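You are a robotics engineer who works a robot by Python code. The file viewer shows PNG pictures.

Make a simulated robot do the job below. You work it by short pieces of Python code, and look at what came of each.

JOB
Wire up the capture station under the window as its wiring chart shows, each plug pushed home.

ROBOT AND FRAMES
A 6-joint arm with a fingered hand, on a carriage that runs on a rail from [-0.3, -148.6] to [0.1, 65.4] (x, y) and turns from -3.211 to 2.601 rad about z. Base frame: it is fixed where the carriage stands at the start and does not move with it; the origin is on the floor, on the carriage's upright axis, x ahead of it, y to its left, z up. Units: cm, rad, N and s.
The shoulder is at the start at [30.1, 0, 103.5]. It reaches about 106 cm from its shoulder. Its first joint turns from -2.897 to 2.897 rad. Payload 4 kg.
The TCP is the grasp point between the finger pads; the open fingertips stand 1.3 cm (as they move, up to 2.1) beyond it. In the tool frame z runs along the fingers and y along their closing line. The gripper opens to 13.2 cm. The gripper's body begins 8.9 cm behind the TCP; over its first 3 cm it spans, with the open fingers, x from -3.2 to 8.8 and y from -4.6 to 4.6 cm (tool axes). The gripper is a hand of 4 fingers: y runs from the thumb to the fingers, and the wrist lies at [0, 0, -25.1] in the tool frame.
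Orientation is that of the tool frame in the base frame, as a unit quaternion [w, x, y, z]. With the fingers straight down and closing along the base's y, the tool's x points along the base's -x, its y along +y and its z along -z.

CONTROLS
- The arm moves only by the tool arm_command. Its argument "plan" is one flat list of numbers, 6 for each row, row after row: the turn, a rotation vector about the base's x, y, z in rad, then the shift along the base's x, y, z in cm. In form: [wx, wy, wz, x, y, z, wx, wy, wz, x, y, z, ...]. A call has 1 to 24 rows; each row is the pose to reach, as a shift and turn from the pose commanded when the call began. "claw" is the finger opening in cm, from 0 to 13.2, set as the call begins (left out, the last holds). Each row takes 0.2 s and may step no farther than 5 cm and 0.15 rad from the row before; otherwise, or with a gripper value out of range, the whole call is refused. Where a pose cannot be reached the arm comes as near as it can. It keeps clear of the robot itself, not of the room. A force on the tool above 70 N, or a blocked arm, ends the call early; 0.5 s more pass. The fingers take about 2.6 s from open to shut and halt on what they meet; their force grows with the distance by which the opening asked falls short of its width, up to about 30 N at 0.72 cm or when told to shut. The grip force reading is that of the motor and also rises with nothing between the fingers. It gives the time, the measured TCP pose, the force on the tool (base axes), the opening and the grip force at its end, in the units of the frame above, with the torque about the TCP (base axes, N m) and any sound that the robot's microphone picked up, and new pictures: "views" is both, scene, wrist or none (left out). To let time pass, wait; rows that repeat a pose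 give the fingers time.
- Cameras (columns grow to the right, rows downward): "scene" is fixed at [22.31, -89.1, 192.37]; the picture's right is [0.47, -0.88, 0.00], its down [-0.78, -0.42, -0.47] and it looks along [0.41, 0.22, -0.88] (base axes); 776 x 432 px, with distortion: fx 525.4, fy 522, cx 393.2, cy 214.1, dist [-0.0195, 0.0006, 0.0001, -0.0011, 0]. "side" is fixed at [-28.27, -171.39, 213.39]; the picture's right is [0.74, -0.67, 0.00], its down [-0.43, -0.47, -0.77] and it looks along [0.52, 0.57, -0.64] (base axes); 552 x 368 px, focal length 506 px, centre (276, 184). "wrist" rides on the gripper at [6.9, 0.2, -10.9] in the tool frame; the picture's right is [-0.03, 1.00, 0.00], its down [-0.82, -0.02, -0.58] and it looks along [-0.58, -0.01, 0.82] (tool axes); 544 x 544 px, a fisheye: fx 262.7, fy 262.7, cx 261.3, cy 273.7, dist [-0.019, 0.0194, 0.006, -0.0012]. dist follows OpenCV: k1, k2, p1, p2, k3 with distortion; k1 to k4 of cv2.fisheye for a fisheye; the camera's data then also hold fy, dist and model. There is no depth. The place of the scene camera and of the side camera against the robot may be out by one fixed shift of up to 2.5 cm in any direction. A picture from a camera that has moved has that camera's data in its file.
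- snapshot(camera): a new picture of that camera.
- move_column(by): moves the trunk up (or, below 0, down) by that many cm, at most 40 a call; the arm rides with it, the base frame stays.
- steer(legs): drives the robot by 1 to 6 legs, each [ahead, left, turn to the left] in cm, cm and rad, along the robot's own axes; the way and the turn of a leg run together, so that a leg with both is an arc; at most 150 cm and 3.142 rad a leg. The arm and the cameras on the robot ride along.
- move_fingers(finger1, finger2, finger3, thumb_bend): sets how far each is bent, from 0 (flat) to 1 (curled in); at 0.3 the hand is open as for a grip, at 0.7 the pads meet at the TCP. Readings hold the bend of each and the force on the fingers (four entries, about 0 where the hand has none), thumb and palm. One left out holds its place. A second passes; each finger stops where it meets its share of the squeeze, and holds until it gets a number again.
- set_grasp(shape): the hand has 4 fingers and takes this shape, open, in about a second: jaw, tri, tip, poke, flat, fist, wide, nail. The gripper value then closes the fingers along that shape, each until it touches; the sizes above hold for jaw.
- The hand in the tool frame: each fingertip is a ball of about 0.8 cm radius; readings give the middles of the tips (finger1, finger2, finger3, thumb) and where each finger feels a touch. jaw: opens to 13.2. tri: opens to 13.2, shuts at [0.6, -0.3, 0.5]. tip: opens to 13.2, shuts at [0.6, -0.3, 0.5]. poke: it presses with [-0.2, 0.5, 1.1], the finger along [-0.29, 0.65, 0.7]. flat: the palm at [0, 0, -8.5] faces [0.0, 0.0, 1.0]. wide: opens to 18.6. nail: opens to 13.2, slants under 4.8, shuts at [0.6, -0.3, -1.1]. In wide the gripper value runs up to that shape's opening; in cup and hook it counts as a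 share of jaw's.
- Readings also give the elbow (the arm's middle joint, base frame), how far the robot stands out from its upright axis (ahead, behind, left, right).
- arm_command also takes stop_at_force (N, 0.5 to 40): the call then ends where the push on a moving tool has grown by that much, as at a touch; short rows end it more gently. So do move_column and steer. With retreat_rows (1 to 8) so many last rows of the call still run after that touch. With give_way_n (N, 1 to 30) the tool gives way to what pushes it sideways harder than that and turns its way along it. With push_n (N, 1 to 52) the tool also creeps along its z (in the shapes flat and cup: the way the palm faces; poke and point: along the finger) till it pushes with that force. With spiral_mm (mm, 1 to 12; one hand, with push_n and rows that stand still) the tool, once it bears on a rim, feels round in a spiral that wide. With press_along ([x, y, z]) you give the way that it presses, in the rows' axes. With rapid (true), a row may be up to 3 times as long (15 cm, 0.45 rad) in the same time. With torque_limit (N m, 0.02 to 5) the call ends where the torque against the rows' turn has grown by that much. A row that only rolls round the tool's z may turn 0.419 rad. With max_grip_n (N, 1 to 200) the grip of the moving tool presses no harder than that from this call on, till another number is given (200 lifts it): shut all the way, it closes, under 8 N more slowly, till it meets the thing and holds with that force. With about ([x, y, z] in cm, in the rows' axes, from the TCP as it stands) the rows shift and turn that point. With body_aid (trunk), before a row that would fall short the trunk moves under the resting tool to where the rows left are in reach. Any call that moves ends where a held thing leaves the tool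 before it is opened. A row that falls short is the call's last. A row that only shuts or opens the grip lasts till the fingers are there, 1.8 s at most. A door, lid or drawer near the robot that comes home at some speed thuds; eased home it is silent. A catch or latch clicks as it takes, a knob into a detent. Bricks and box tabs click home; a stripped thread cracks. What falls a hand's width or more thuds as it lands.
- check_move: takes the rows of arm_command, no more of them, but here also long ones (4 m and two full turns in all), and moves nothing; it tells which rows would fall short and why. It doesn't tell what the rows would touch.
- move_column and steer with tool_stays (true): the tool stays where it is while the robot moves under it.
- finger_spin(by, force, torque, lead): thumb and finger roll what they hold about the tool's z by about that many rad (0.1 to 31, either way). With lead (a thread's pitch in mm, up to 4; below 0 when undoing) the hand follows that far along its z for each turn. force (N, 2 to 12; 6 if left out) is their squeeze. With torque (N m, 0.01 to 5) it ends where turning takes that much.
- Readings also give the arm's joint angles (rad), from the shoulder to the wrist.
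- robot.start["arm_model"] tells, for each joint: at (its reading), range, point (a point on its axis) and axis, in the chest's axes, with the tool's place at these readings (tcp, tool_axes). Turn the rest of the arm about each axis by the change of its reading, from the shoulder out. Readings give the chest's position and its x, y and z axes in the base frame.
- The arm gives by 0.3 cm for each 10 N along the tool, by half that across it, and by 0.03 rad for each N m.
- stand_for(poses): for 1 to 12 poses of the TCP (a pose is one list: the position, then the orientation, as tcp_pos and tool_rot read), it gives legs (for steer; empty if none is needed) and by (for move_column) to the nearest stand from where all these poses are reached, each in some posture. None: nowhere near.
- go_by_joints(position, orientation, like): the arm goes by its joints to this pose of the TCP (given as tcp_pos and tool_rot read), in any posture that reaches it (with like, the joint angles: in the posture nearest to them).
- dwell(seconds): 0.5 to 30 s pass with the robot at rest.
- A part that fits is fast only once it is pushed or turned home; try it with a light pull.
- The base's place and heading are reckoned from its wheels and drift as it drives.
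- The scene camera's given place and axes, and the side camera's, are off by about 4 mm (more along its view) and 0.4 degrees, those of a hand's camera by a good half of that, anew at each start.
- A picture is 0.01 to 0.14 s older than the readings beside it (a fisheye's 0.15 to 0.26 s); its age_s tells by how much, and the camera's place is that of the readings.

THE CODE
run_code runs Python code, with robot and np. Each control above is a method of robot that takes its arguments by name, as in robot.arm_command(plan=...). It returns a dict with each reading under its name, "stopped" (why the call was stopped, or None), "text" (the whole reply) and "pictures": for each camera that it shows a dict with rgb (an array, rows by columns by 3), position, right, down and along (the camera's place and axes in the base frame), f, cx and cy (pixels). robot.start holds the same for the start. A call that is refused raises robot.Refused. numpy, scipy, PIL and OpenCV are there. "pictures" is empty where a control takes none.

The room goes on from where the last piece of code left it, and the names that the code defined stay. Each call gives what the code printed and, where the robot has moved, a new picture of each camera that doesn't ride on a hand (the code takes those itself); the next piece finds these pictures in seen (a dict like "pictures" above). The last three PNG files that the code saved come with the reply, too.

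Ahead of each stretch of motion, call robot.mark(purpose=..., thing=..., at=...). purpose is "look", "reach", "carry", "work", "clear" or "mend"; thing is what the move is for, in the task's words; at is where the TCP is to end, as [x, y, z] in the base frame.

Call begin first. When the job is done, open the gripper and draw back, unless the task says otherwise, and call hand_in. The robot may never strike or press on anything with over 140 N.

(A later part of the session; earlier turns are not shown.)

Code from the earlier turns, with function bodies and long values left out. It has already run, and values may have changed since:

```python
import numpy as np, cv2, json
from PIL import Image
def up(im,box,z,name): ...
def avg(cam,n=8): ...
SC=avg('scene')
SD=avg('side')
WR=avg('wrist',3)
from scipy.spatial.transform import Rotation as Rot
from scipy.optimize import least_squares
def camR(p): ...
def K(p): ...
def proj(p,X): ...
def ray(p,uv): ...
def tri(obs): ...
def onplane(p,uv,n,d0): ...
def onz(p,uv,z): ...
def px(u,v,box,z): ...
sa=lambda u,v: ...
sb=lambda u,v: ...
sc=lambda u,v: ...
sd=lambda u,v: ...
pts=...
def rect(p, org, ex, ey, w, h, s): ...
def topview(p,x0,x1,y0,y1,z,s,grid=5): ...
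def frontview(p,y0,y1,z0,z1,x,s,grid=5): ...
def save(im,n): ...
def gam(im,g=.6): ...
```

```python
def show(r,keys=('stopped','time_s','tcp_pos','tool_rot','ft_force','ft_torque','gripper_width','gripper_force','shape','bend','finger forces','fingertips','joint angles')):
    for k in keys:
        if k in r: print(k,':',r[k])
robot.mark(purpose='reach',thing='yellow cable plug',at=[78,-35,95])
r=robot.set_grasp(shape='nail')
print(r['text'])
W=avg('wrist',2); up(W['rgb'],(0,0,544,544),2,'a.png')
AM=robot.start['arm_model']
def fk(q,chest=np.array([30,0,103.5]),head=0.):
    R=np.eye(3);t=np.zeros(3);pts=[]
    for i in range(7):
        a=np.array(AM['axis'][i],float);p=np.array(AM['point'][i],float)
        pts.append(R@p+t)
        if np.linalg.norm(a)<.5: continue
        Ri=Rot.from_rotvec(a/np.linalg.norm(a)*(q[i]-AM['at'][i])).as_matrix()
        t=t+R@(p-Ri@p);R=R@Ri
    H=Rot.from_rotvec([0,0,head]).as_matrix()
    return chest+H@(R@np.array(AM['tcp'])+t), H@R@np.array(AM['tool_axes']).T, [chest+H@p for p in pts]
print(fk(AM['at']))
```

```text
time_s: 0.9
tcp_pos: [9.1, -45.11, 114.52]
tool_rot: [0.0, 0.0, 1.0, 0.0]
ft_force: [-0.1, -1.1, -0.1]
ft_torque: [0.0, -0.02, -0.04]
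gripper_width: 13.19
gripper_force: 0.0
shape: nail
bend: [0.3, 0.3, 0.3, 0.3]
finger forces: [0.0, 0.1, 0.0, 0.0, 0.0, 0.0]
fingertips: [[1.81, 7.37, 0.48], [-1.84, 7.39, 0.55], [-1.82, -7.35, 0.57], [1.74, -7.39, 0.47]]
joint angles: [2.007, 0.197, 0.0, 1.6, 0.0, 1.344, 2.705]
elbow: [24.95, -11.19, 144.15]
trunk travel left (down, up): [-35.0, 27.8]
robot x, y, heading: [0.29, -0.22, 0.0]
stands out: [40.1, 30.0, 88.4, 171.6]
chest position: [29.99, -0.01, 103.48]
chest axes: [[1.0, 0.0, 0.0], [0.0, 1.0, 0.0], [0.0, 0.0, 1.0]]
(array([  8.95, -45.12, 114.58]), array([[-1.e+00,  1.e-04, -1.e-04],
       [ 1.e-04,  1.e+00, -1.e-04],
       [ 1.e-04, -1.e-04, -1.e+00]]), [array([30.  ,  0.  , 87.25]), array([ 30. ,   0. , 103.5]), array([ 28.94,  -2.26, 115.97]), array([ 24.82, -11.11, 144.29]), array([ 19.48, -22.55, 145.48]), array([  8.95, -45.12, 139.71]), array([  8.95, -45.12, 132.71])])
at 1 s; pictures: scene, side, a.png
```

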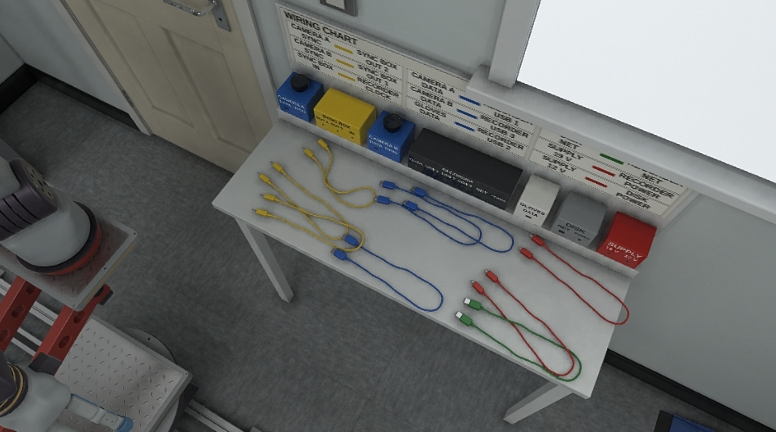

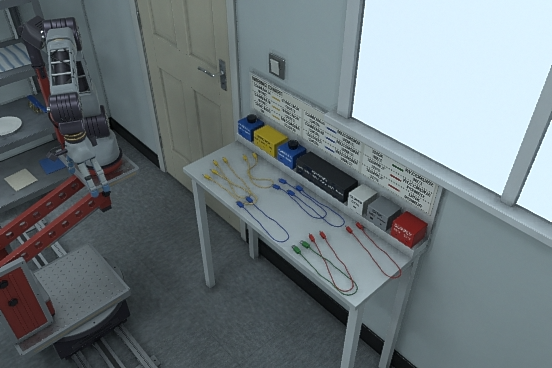

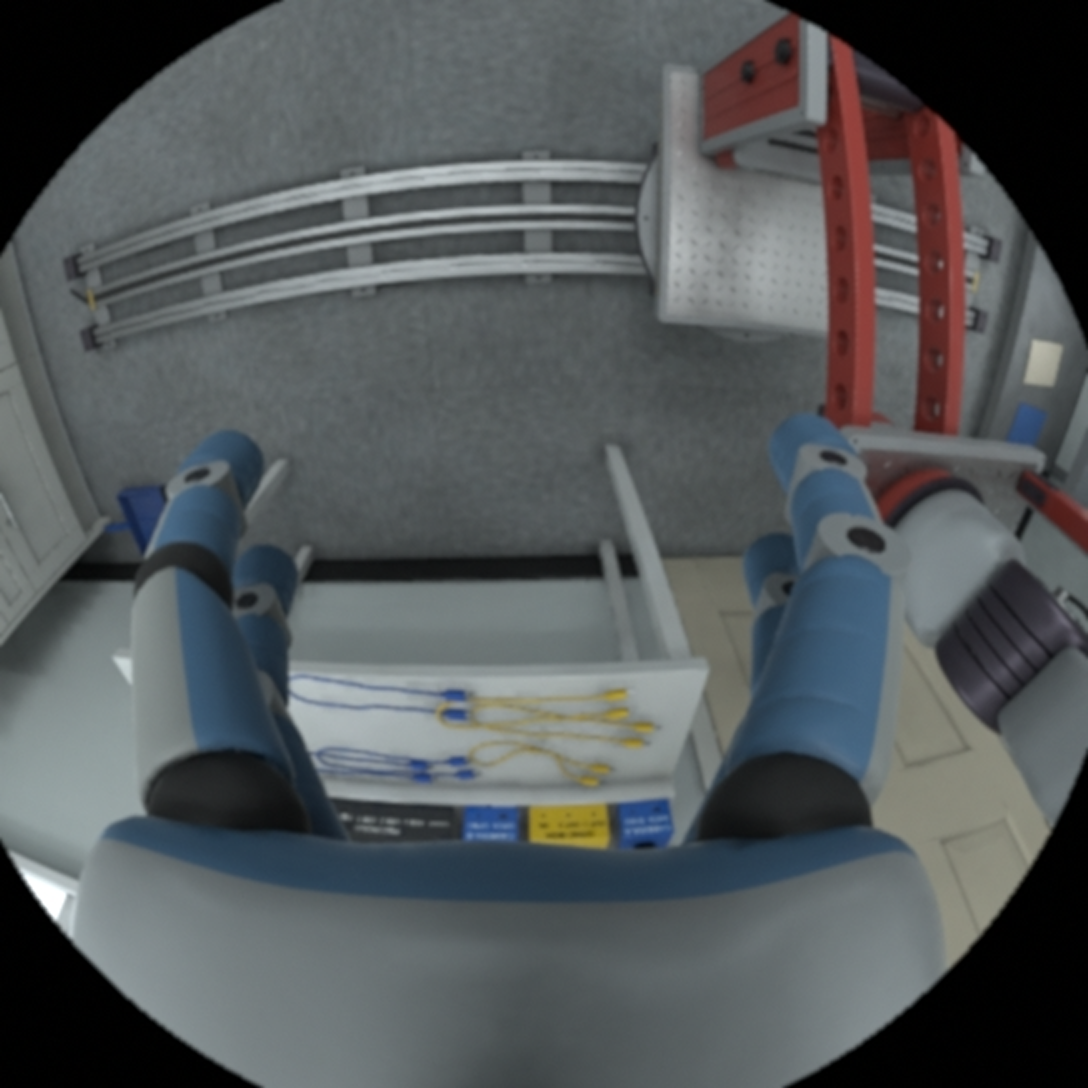

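```python
from scipy.spatial.transform import Slerp
from scipy.interpolate import PchipInterpolator, CubicSpline
ST={'r':r}
def q2R(q): return Rot.from_quat([q[1],q[2],q[3],q[0]])
def R2q(R): q=R.as_quat(); return [float(q[3]),float(q[0]),float(q[1]),float(q[2])]
def pose(): return np.array(ST['r']['tcp_pos'],float), q2R(ST['r']['tool_rot'])
LOG=[]
def cmd(rows,**kw):
    r=robot.arm_command(plan=[float(v) for v in np.array(rows,float).ravel()],**kw); ST['r']=r; LOG.append((np.array(rows),kw,{k:v for k,v in r.items() if k!='pictures'})); return r
def rows_from(Ps,Rs,base=None):
    p0,R0=base or pose()
    return np.array([np.r_[(R*R0.inv()).as_rotvec(),P-p0] for P,R in zip(Ps,Rs)])
p0,R0=pose()
n=14
Ps=[];Rs=[]
a0=np.arctan2(p0[1],p0[0]-30); rad=np.hypot(p0[1],p0[0]-30)
for i in range(1,n+1):
    t=i/n; t=0.5*t+0.5*(3*t*t-2*t**3)
    a=a0+t*np.radians(60)
    Ps.append(np.array([30+rad*np.cos(a),rad*np.sin(a),p0[2]])); Rs.append(Rot.from_rotvec([0,0,t*np.radians(90)])*R0)
rows=rows_from(Ps,Rs)
print(Ps[-1]); print(robot.check_move(plan=rows.ravel().tolist())['text'])
r=cmd(rows,claw=3.0); show(r)
W=avg('wrist',2); up(W['rgb'],(0,0,544,544),2,'a.png')
```

```text
[ 58.61640596 -40.65493094 114.52      ]
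every row is in reach
fingertips at the last pose, as now bent (base frame): [[51.1, -42.5, 114.1], [51.1, -38.9, 114.1], [65.9, -38.9, 114.1], [65.9, -42.5, 114.1]]
stopped : None
time_s : 4.2
tcp_pos : [58.64, -40.68, 114.53]
tool_rot : [-0.003, -0.707, 0.707, 0.0]
ft_force : [-0.4, 0.6, -0.1]
ft_torque : [0.01, -0.02, 0.02]
gripper_width : 3.13
gripper_force : 0.2
shape : nail
bend : [0.65, 0.65, 0.65, 0.51]
finger forces : [0.1, 0.1, 0.0, 0.1, 0.1, 0.1]
fingertips : [[1.78, 2.32, -1.07], [-1.8, 2.31, -1.12], [-1.83, -2.27, -1.11], [1.82, -2.28, -1.06]]
joint angles : [0.956, 0.194, 0.0, 1.606, -0.005, 1.342, 2.187]
at 4 s; pictures: scene, side, a.png
```

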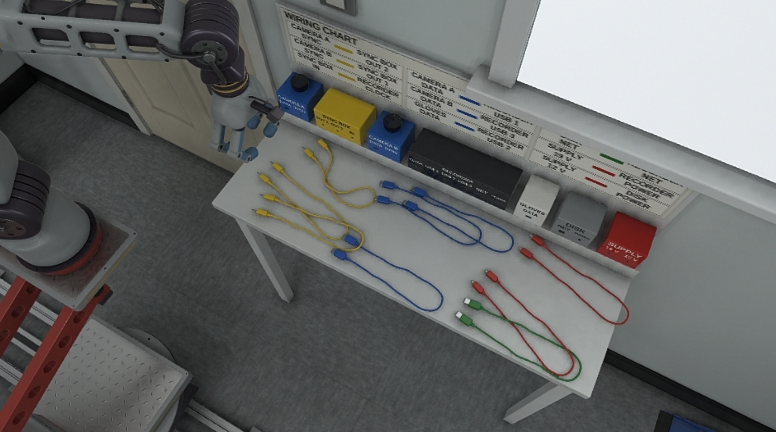

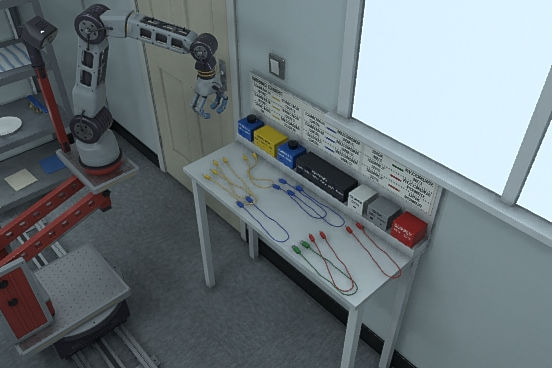

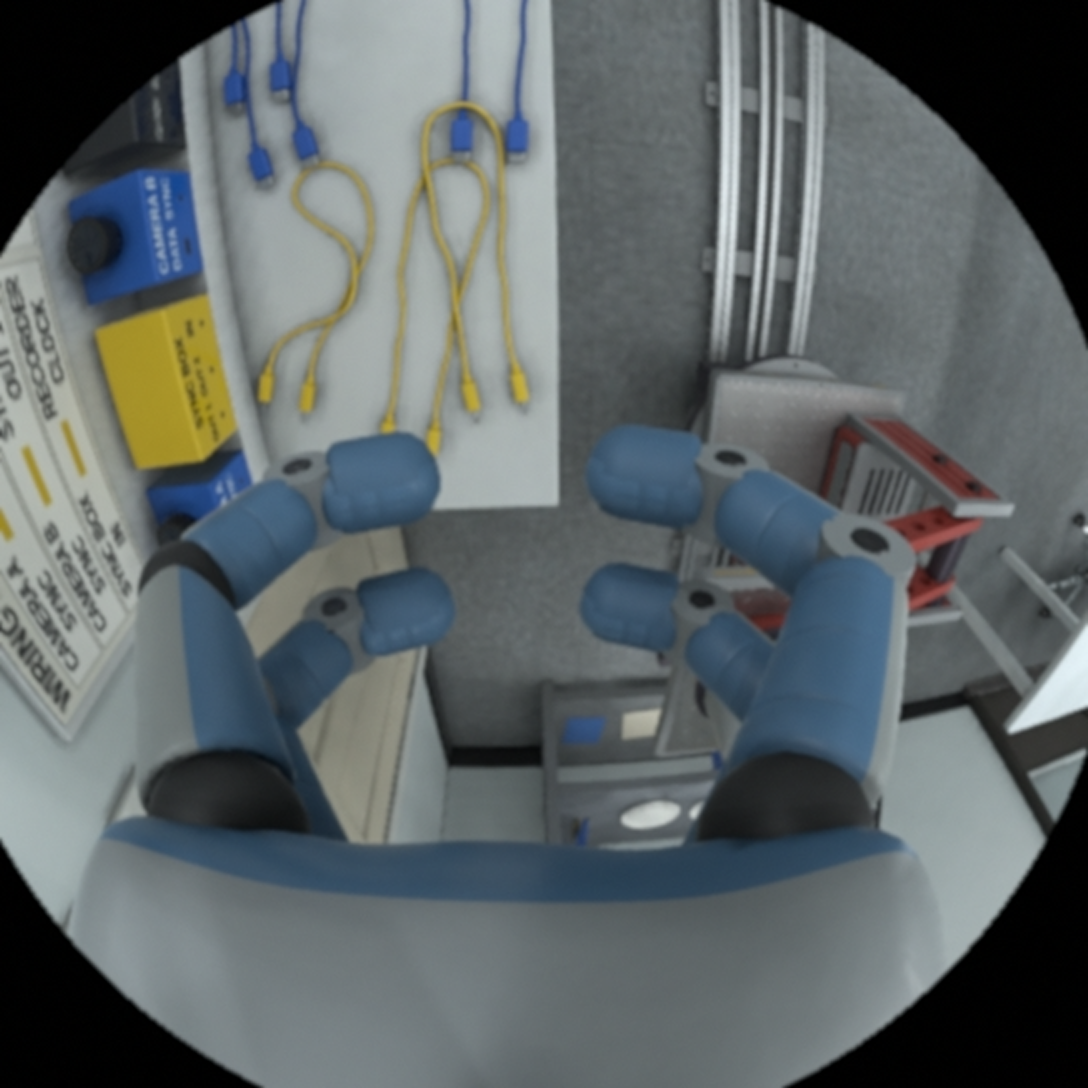

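```python
W0=avg('wrist',8); p_,R_=pose()
def tool_cam(W,p,R):
    c=dict(W); Ri=R.inv()
    c['position']=Ri.apply(W['position']-p)
    for k in('right','down','along'): c[k]=Ri.apply(W[k])
    return c
TC=tool_cam(W0,p_,R_); print({k:TC[k].round(3) for k in('position','right','down','along')})
for n_,uv,x in[('dist',(729,458),2.6),('mid',(868,541),2.7),('dist_th',(298,467),2.6),('dist2',(703,598),-1.0),('base',(790,800),3.3)]:
    print(n_,onplane(TC,px(*uv,(0,0),2),[1,0,0],x).round(2))
print(proj(TC,ST['r']['fingertips'])*2)
save(topview(W0,52,95,-75,-18,83.3,24),'a.png')
up(W0['rgb'],(90,0,290,240),6,'b.png')
S1=avg('scene',4);S2=avg('side',4)
up(S1['rgb'],(170,20,320,180),6,'c.png')
```

```text
{'position': array([  6.807,   0.237, -10.97 ]), 'right': array([-0.027,  1.   ,  0.002]), 'down': array([-0.815, -0.021, -0.579]), 'along': array([-0.578, -0.017,  0.815])}
dist [[ 2.6   4.11 -2.16]]
mid [[ 2.7   5.54 -5.19]]
dist_th [[ 2.6  -4.41 -2.07]]
dist2 [[-1.    4.19 -2.13]]
base [[ 3.3   2.16 -9.39]]
[[627.51613111 468.83906373]
 [615.20940305 598.27310414]
 [433.21250433 602.36733225]
 [412.33666865 471.99654508]]
at 4 s; pictures: a.png, b.png, c.png
```

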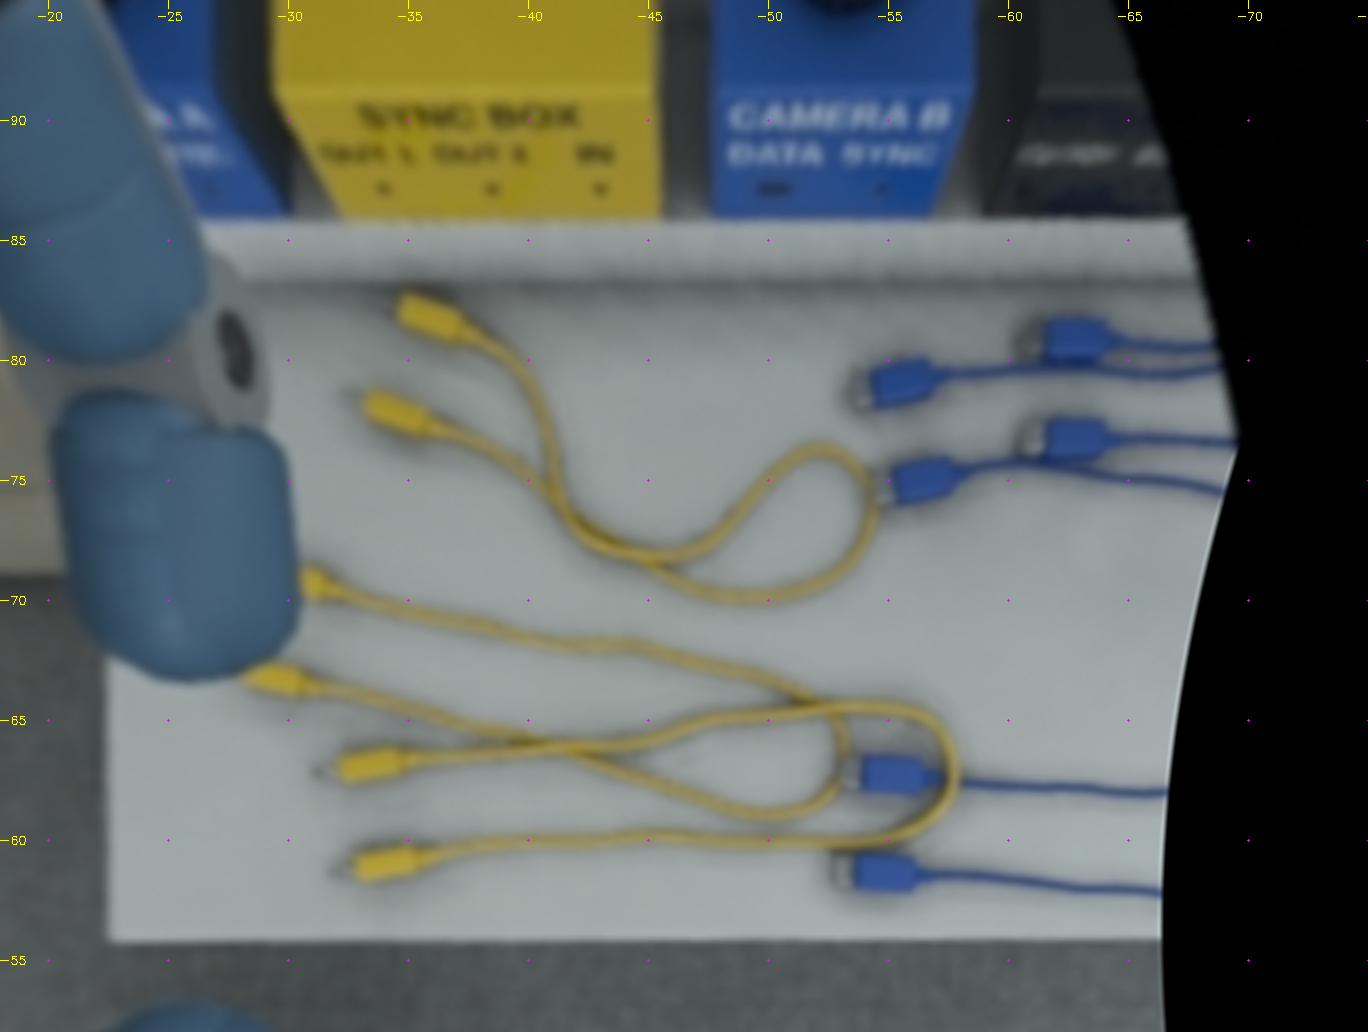

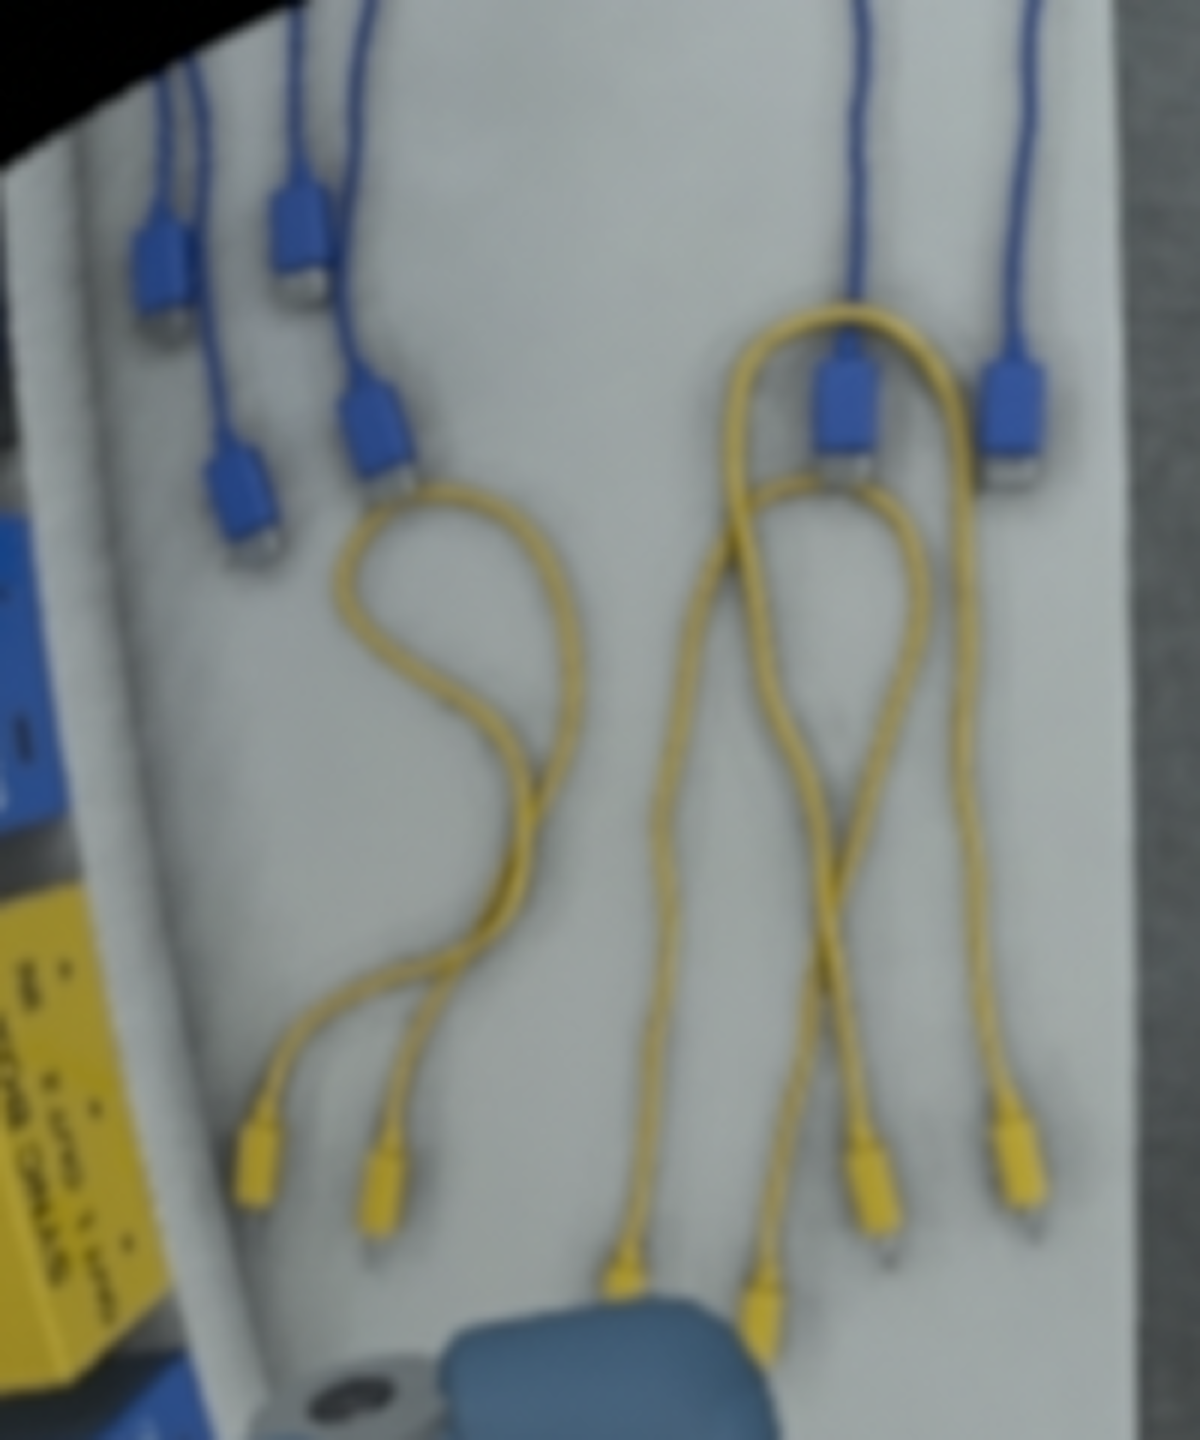

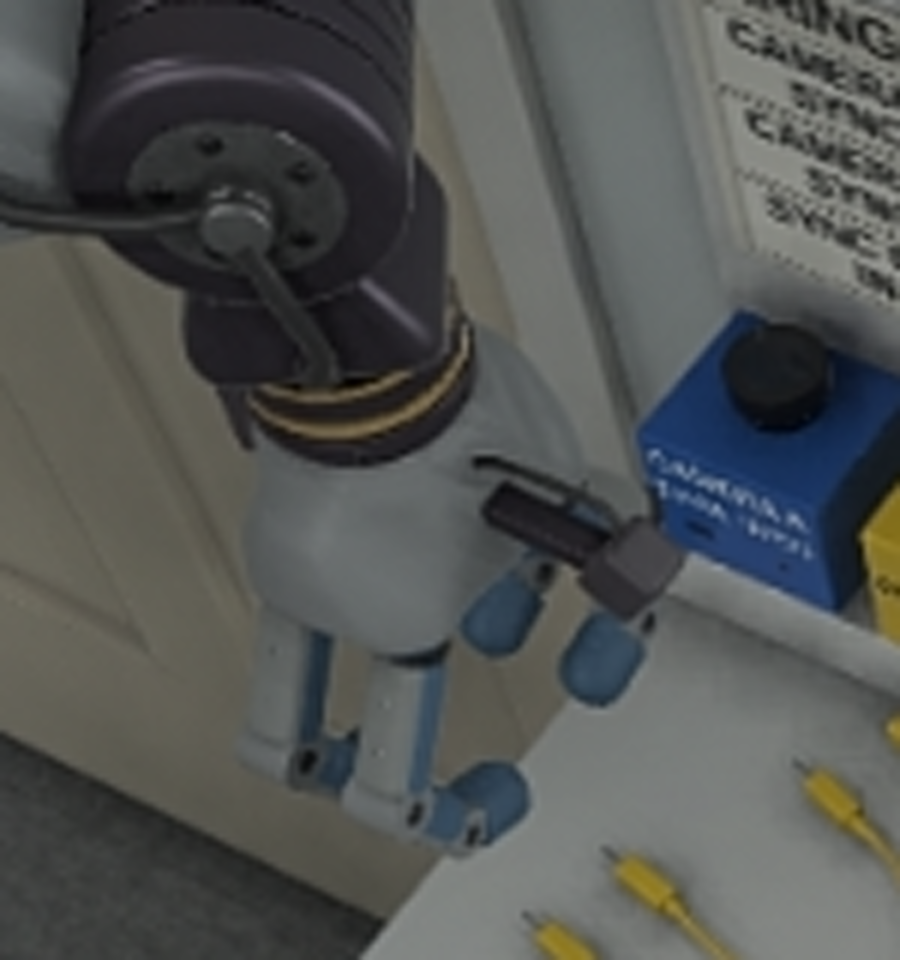

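```python
robot.mark(purpose='reach',thing='red cable plug',at=[70,-96,102])
h=0.6
r=robot.steer(legs=[[0,0,h],[-113*np.sin(h),-113*np.cos(h),0]]); ST['r']=r
print(r['text'])
W1=avg('wrist',6); up(W1['rgb'],(0,0,544,544),2,'a.png')
```

```text
time_s: 11.6
tcp_pos: [71.04, -113.24, 114.59]
tool_rot: [0.001, 0.882, -0.47, 0.0]
ft_force: [0.4, 0.4, -0.3]
ft_torque: [-0.02, 0.02, -0.01]
gripper_width: 3.12
gripper_force: 0.0
shape: nail
bend: [0.65, 0.65, 0.65, 0.51]
finger forces: [0.0, 0.0, 0.0, 0.1, 0.1, 0.1]
fingertips: [[1.78, 2.32, -1.07], [-1.8, 2.31, -1.12], [-1.83, -2.27, -1.11], [1.82, -2.28, -1.06]]
joint angles: [0.958, 0.194, 0.0, 1.606, -0.002, 1.342, 2.187]
elbow: [36.04, -99.82, 144.37]
trunk travel left (down, up): [-35.0, 27.8]
robot x, y, heading: [-0.59, -112.53, 0.598]
stands out: [123.7, 44.1, 173.4, 56.3]
chest position: [24.71, -95.44, 103.5]
chest axes: [[0.8279, 0.5609, 0.0001], [-0.5609, 0.8279, 0.0], [-0.0001, 0.0, 1.0]]
at 12 s; pictures: scene, side, a.png
```

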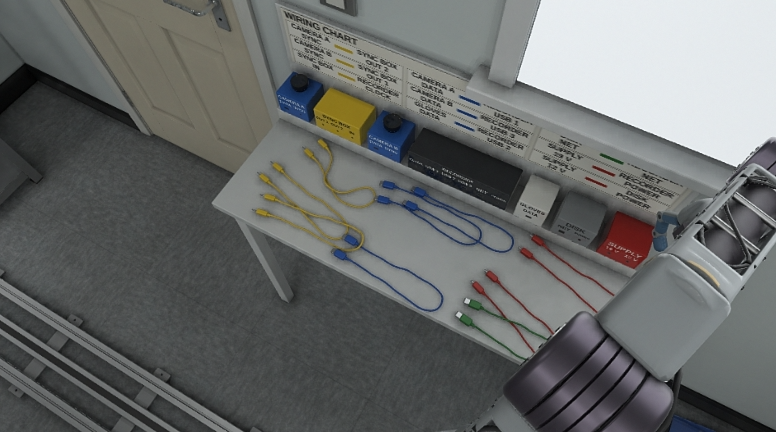

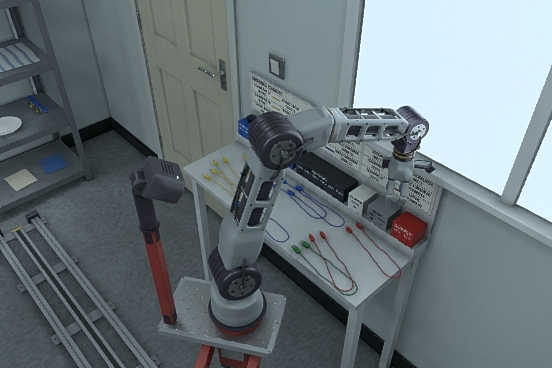

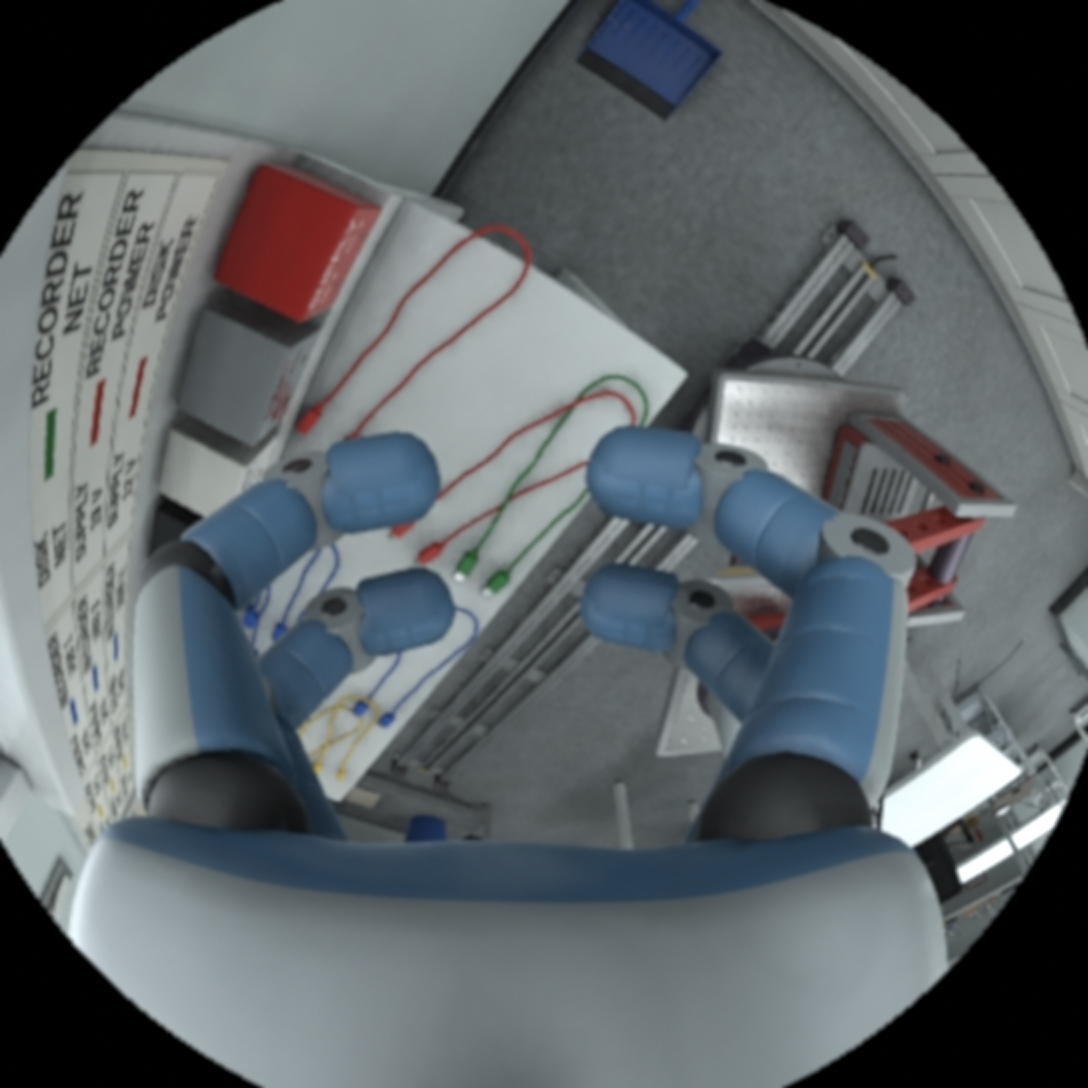

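```python
def Rdown(yaw):
    # hand straight down; plug direction (tool -x) at angle yaw from base +x
    return Rot.from_rotvec([0,0,yaw])*Rot.from_quat([0,1,0,0])
def ik(P,R,q0=None,r=None):
    r=r or ST['r']; chest=np.array(r['chest position']); head=np.arctan2(r['chest axes'][0][1],r['chest axes'][0][0])
    q0=np.array(q0 if q0 is not None else r['joint angles'],float); idx=[0,1,3,4,5,6]
    def f(x):
        q=q0.copy();q[idx]=x; p,Rm,_=fk(q,chest,head)
        return np.r_[p-P,30*(Rot.from_matrix(Rm)*R.inv()).as_rotvec()]
    s_=least_squares(f,q0[idx]); q=q0.copy(); q[idx]=s_.x
    return q,np.linalg.norm(s_.fun)
P=np.array([69,-99,99.]);R=Rdown(0)
q,e=ik(P,R,[.6,.3,0,1.9,0,.9,-1.57]);print(q.round(2),e)
for nm,PP,yw in[('R1b',[78,-95,82.5],80),('G',[58,-89.5,82.5],82),('Ga',[62,-89.5,82.5],90),('R2',[66,-89,82.5],70)]:
    print(nm,ik(np.array(PP),Rdown(np.radians(yw)),q)[0].round(2))
r=robot.set_grasp(shape='jaw'); ST['r']=r
r=robot.go_by_joints(position=P.tolist(),orientation=R2q(R),like=q.tolist()); ST['r']=r; show(r)
W2=avg('wrist',8); up(W2['rgb'],(0,0,544,544),2,'a.png')
```

```text
[ 0.68  0.2   0.    2.04  0.    0.9  -1.65] 3.171233964622489e-14
R1b [ 0.59  0.62  0.    1.89  0.    0.63 -2.96]
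G [ 0.42  0.35  0.    2.47  0.    0.32 -2.83]
Ga [ 0.44  0.4   0.    2.36  0.    0.38 -2.98]
R2 [ 0.44  0.45  0.    2.25  0.    0.44 -2.64]
stopped : None
time_s : 17.8
tcp_pos : [69.06, -99.0, 98.92]
tool_rot : [0.0, 0.0, 1.0, -0.001]
ft_force : [0.0, -0.5, 0.0]
ft_torque : [-0.03, -0.02, -0.01]
gripper_width : 13.06
gripper_force : 0.1
shape : jaw
bend : [0.3, 0.3, 0.3, 0.31]
finger forces : [0.0, 0.0, 0.1, 0.0, 0.0, 0.0]
fingertips : [[1.81, 7.45, 0.5], [-1.86, 7.36, 0.45], [-1.76, -7.36, 0.52], [1.8, -7.43, 0.54]]
joint angles : [0.672, 0.202, 0.0, 2.035, -0.002, 0.908, -1.646]
at 18 s; pictures: scene, side, a.png
```

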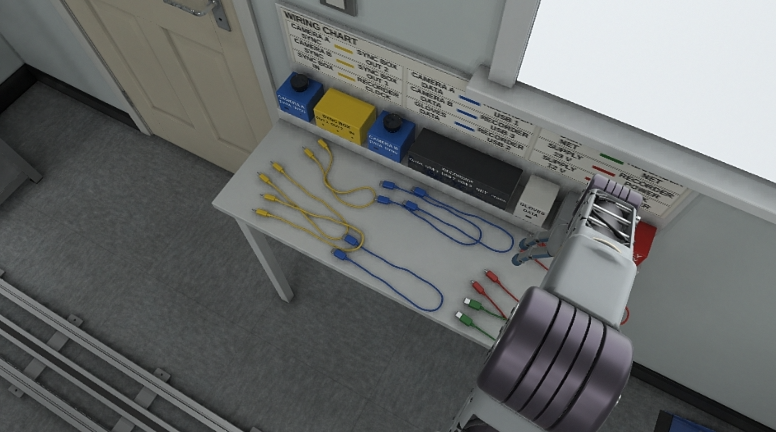

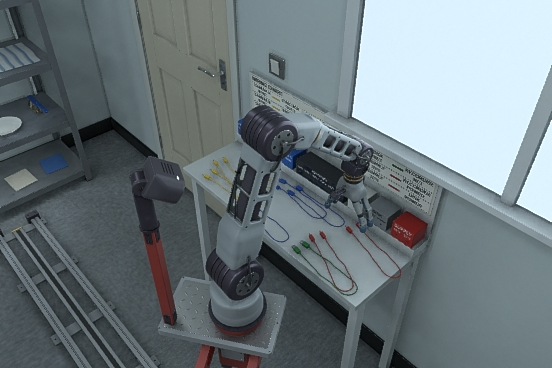

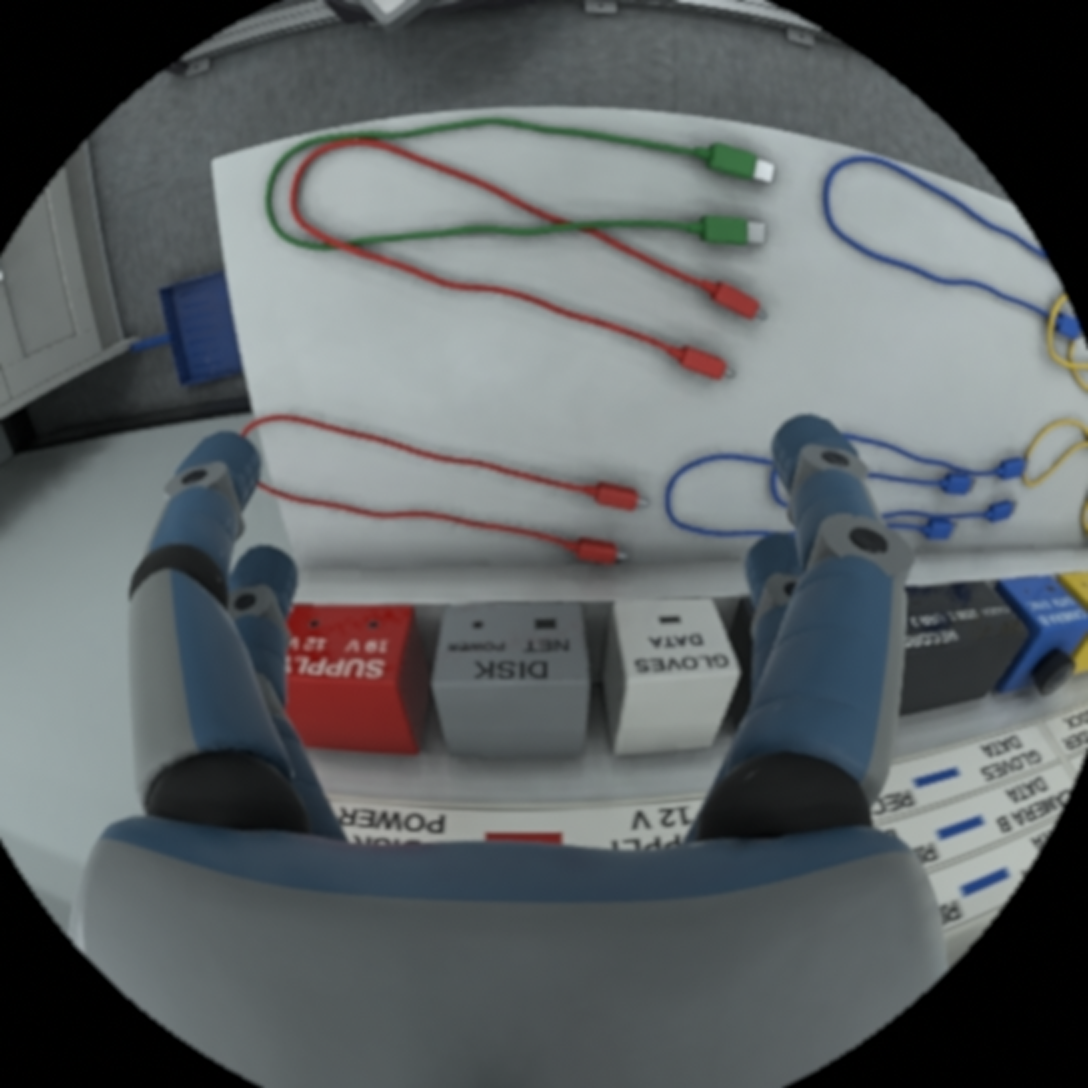

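```python
h2=lambda u,v:px(u,v,(0,0),2)
for k,(a,b) in {'R1a':((309,419),(597,551)),'R2b':((431,552),(736,300)),'Ga':((467,564),(725,229)),'Gb':((499,579),(731,161)),'corner':((687,374),(213,160)),'supTBR':((264,165),None),'supTBL':((217,278),(419,752))}.items():
    if b is None: continue
    X,e=tri([(W1,h2(*a)),(W2,h2(*b))]); print(k,X.round(2),e)
save(topview(W2,52,92,-120,-72,82.0,30),'a.png')
save(topview(W1,52,92,-120,-72,82.0,30),'b.png')
save(gam(frontview(W2,-118,-84,80,95,84.4,45)),'c.png')
```

```text
R1a [ 83.13 -94.27  80.72] [0.17, 0.17]
R2b [ 65.78 -86.86  80.86] [0.14, 0.14]
Ga [ 61.82 -87.95  81.35] [0.25, 0.25]
Gb [ 57.82 -87.7   80.99] [0.17, 0.17]
corner [  55.38 -116.44   80.3 ] [0.08, 0.08]
supTBL [  92.26 -106.62   90.87] [0.16, 0.16]
at 18 s; pictures: a.png, b.png, c.png
```

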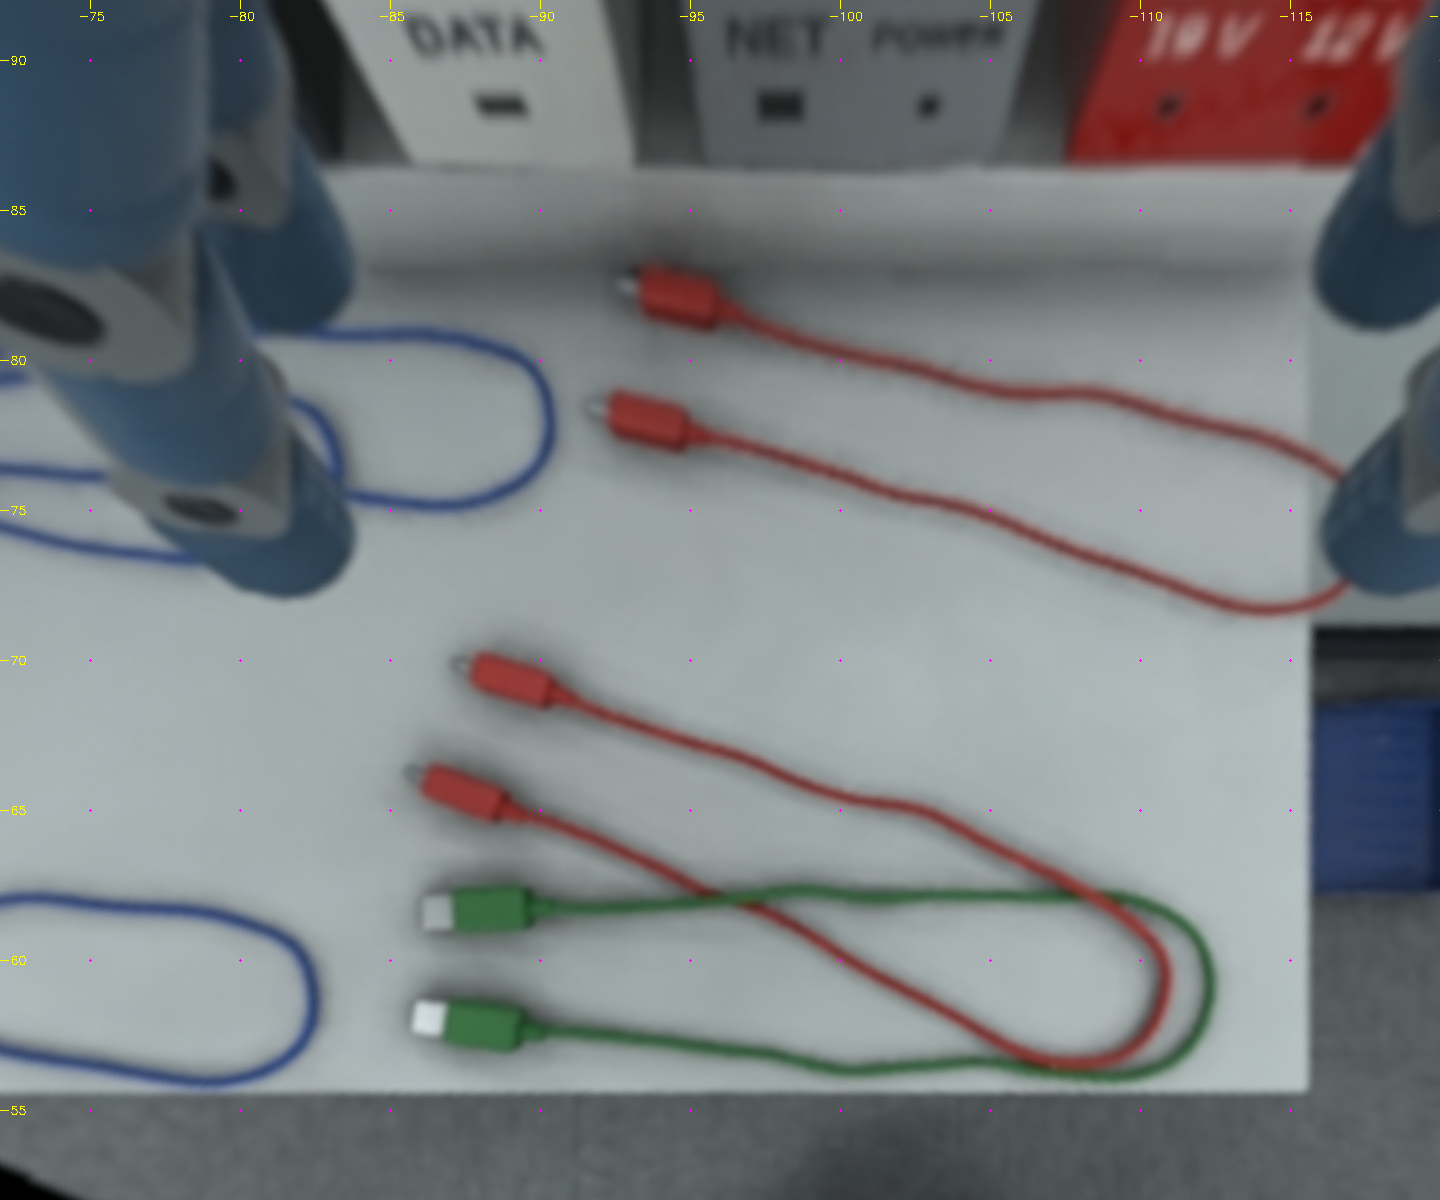

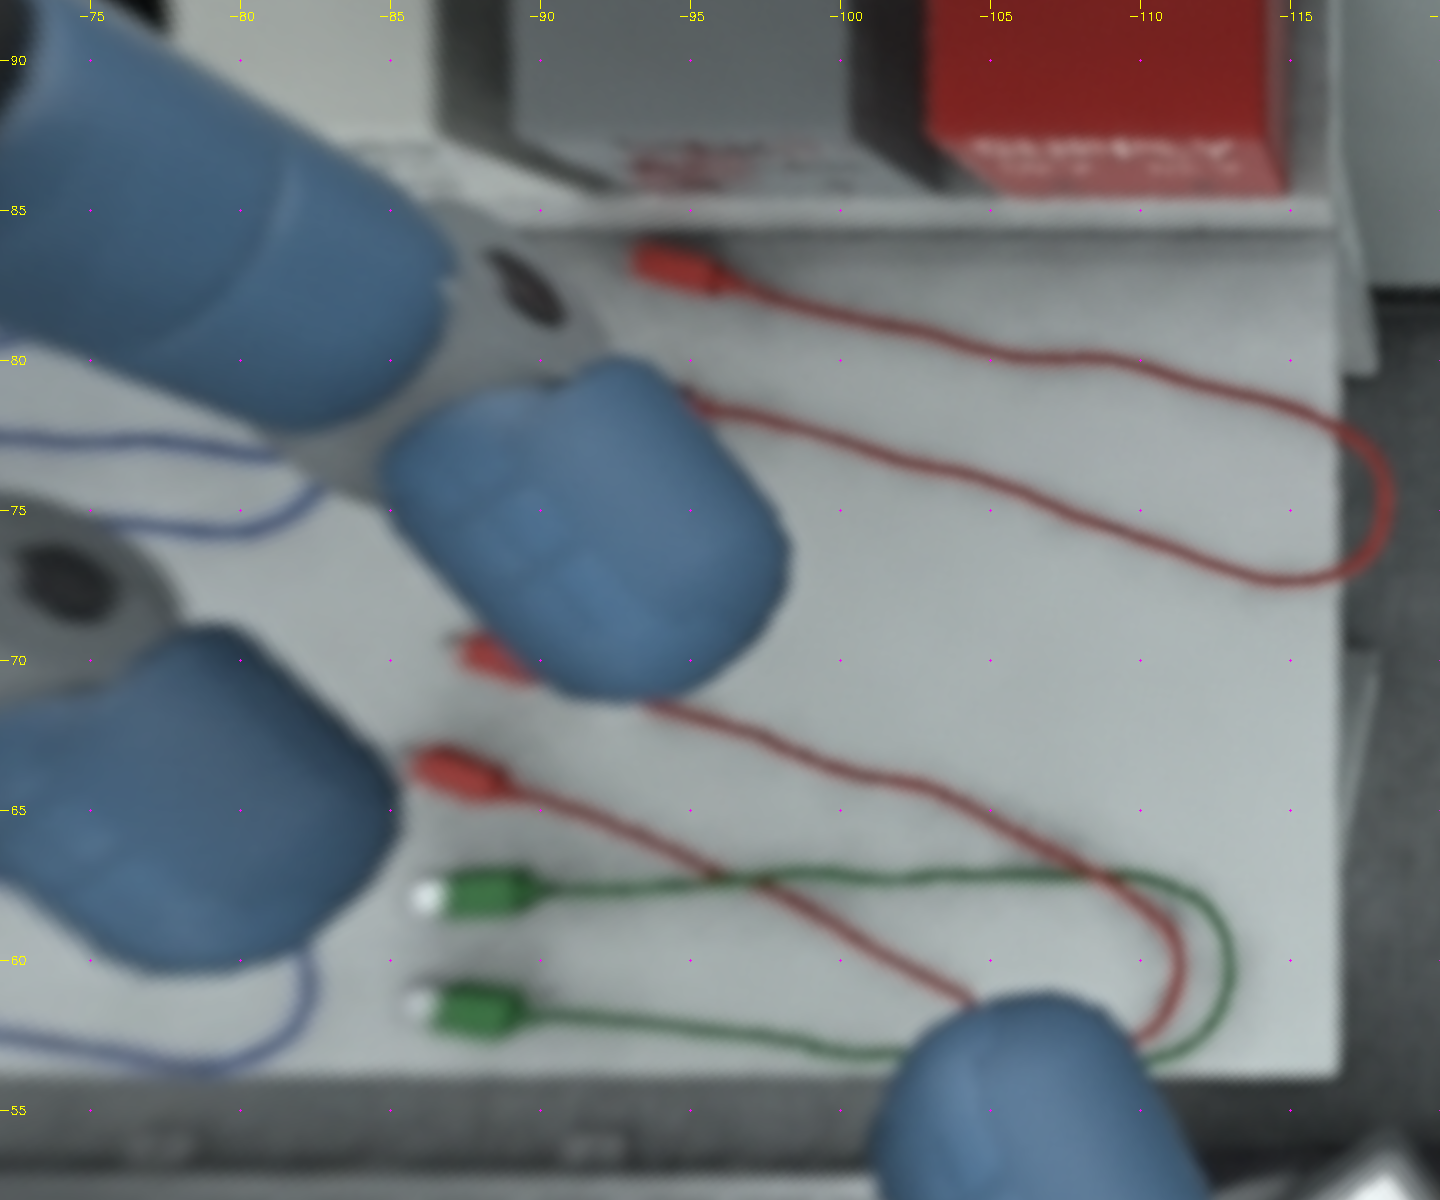

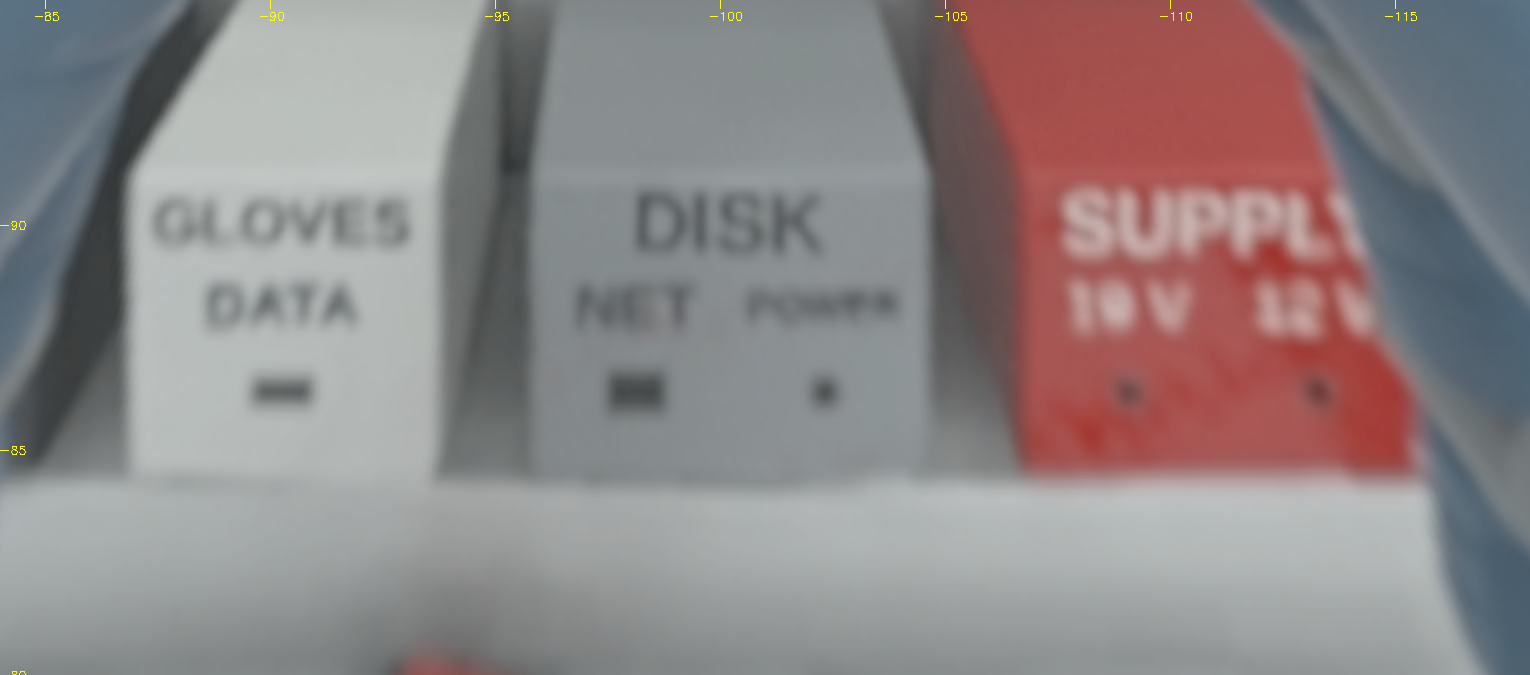

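```python
def path(way,step=3.5,rstep=0.14,nmin=3,ease=True,base=None):
    """smooth path from the present pose through waypoints [(P,R),...] -> lists of P,R"""
    p0,R0=base or pose(); Pw=[p0]+[np.array(w[0],float) for w in way]; Rw=[R0]+[w[1] for w in way]
    rv=[np.zeros(3)]+[(R*R0.inv()).as_rotvec() for R in Rw[1:]]
    c=[max(np.linalg.norm(Pw[i+1]-Pw[i])/step,(Rw[i+1]*Rw[i].inv()).magnitude()/rstep,1e-3) for i in range(len(way))]
    u=np.r_[0,np.cumsum(c)]; D=np.c_[np.array(Pw),np.array(rv)]
    f=PchipInterpolator(u,D) if len(way)>1 else (lambda t: D[0]+np.outer(t/u[-1],D[1]-D[0]))
    n=max(nmin,int(np.ceil(u[-1])))
    while True:
        t=np.arange(0,n+1)/n
        if ease: t=0.65*t+0.35*(3*t*t-2*t**3)
        X=f(t*u[-1]); Rs=[Rot.from_rotvec(x[3:])*R0 for x in X]
        if np.linalg.norm(np.diff(X[:,:3],axis=0),axis=1).max()<4.9 and np.linalg.norm(np.diff(X[:,3:],axis=0),axis=1).max()<0.148: break
        n+=1
    return list(X[1:,:3]),Rs[1:]
def move(way,step=3.5,rstep=0.14,nmin=3,ease=True,check=True,**kw):
    Ps,Rs=path(way,step,rstep,nmin,ease)
    rows=rows_from(Ps,Rs)
    if len(rows)>24: raise Exception('too many rows %d'%len(rows))
    if check:
        t=robot.check_move(plan=rows.ravel().tolist())['text']
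        if 'every row is in reach' not in t: print(t); raise Exception('reach')
    r=cmd(rows,**kw); return r
def yawof(R): d=R.apply([-1,0,0]); return np.arctan2(d[1],d[0])
def brief(r=None):
    r=r or ST['r']; R=q2R(r['tool_rot'])
    print('t',r['time_s'],'stop',r['stopped'],'tcp',r['tcp_pos'],'yaw %.1f'%np.degrees(yawof(R)),'z',R.apply([0,0,1]).round(3),'F',r['ft_force'],'w',r['gripper_width'],'gf',r['gripper_force'],'ff',r['finger forces'],'q7',r['joint angles'][6],{k:r[k] for k in r if 'sound' in k or 'mean' in k})
a=onz(W2,h2(617,496),80.9)[0]; print(a)
yw=np.radians(78); d=np.array([np.cos(yw),np.sin(yw),0])
P=a-2.2*d; P[2]=85.5
robot.mark(purpose='reach',thing='red cable plug',at=[P[0],P[1],81.6])
r=move([([74,-97,95],Rdown(yw*0.7)),(P,Rdown(yw))],nmin=16,claw=2.5); brief(); print(r['fingertips'])
W3=avg('wrist',8); up(W3['rgb'],(0,0,544,544),2,'a.png'); up(W3['rgb'],(200,160,330,310),8,'b.png')
```

```text
[ 78.56492899 -93.35237389  80.9       ]
t 21.5 stop None tcp [78.09, -95.59, 85.64] yaw 78.0 z [-0.01 -0.   -1.  ] F [-0.3, 0.2, 0.7] w 2.4 gf 0.1 ff [0.0, 0.0, 0.1, 0.1, 0.1, 0.1] q7 -2.932 {}
[[1.86, 2.07, 0.46], [-1.85, 2.1, 0.48], [-1.81, -2.0, 0.44], [1.82, -2.03, 0.5]]
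at 21 s; pictures: scene, side, a.png, b.png
```

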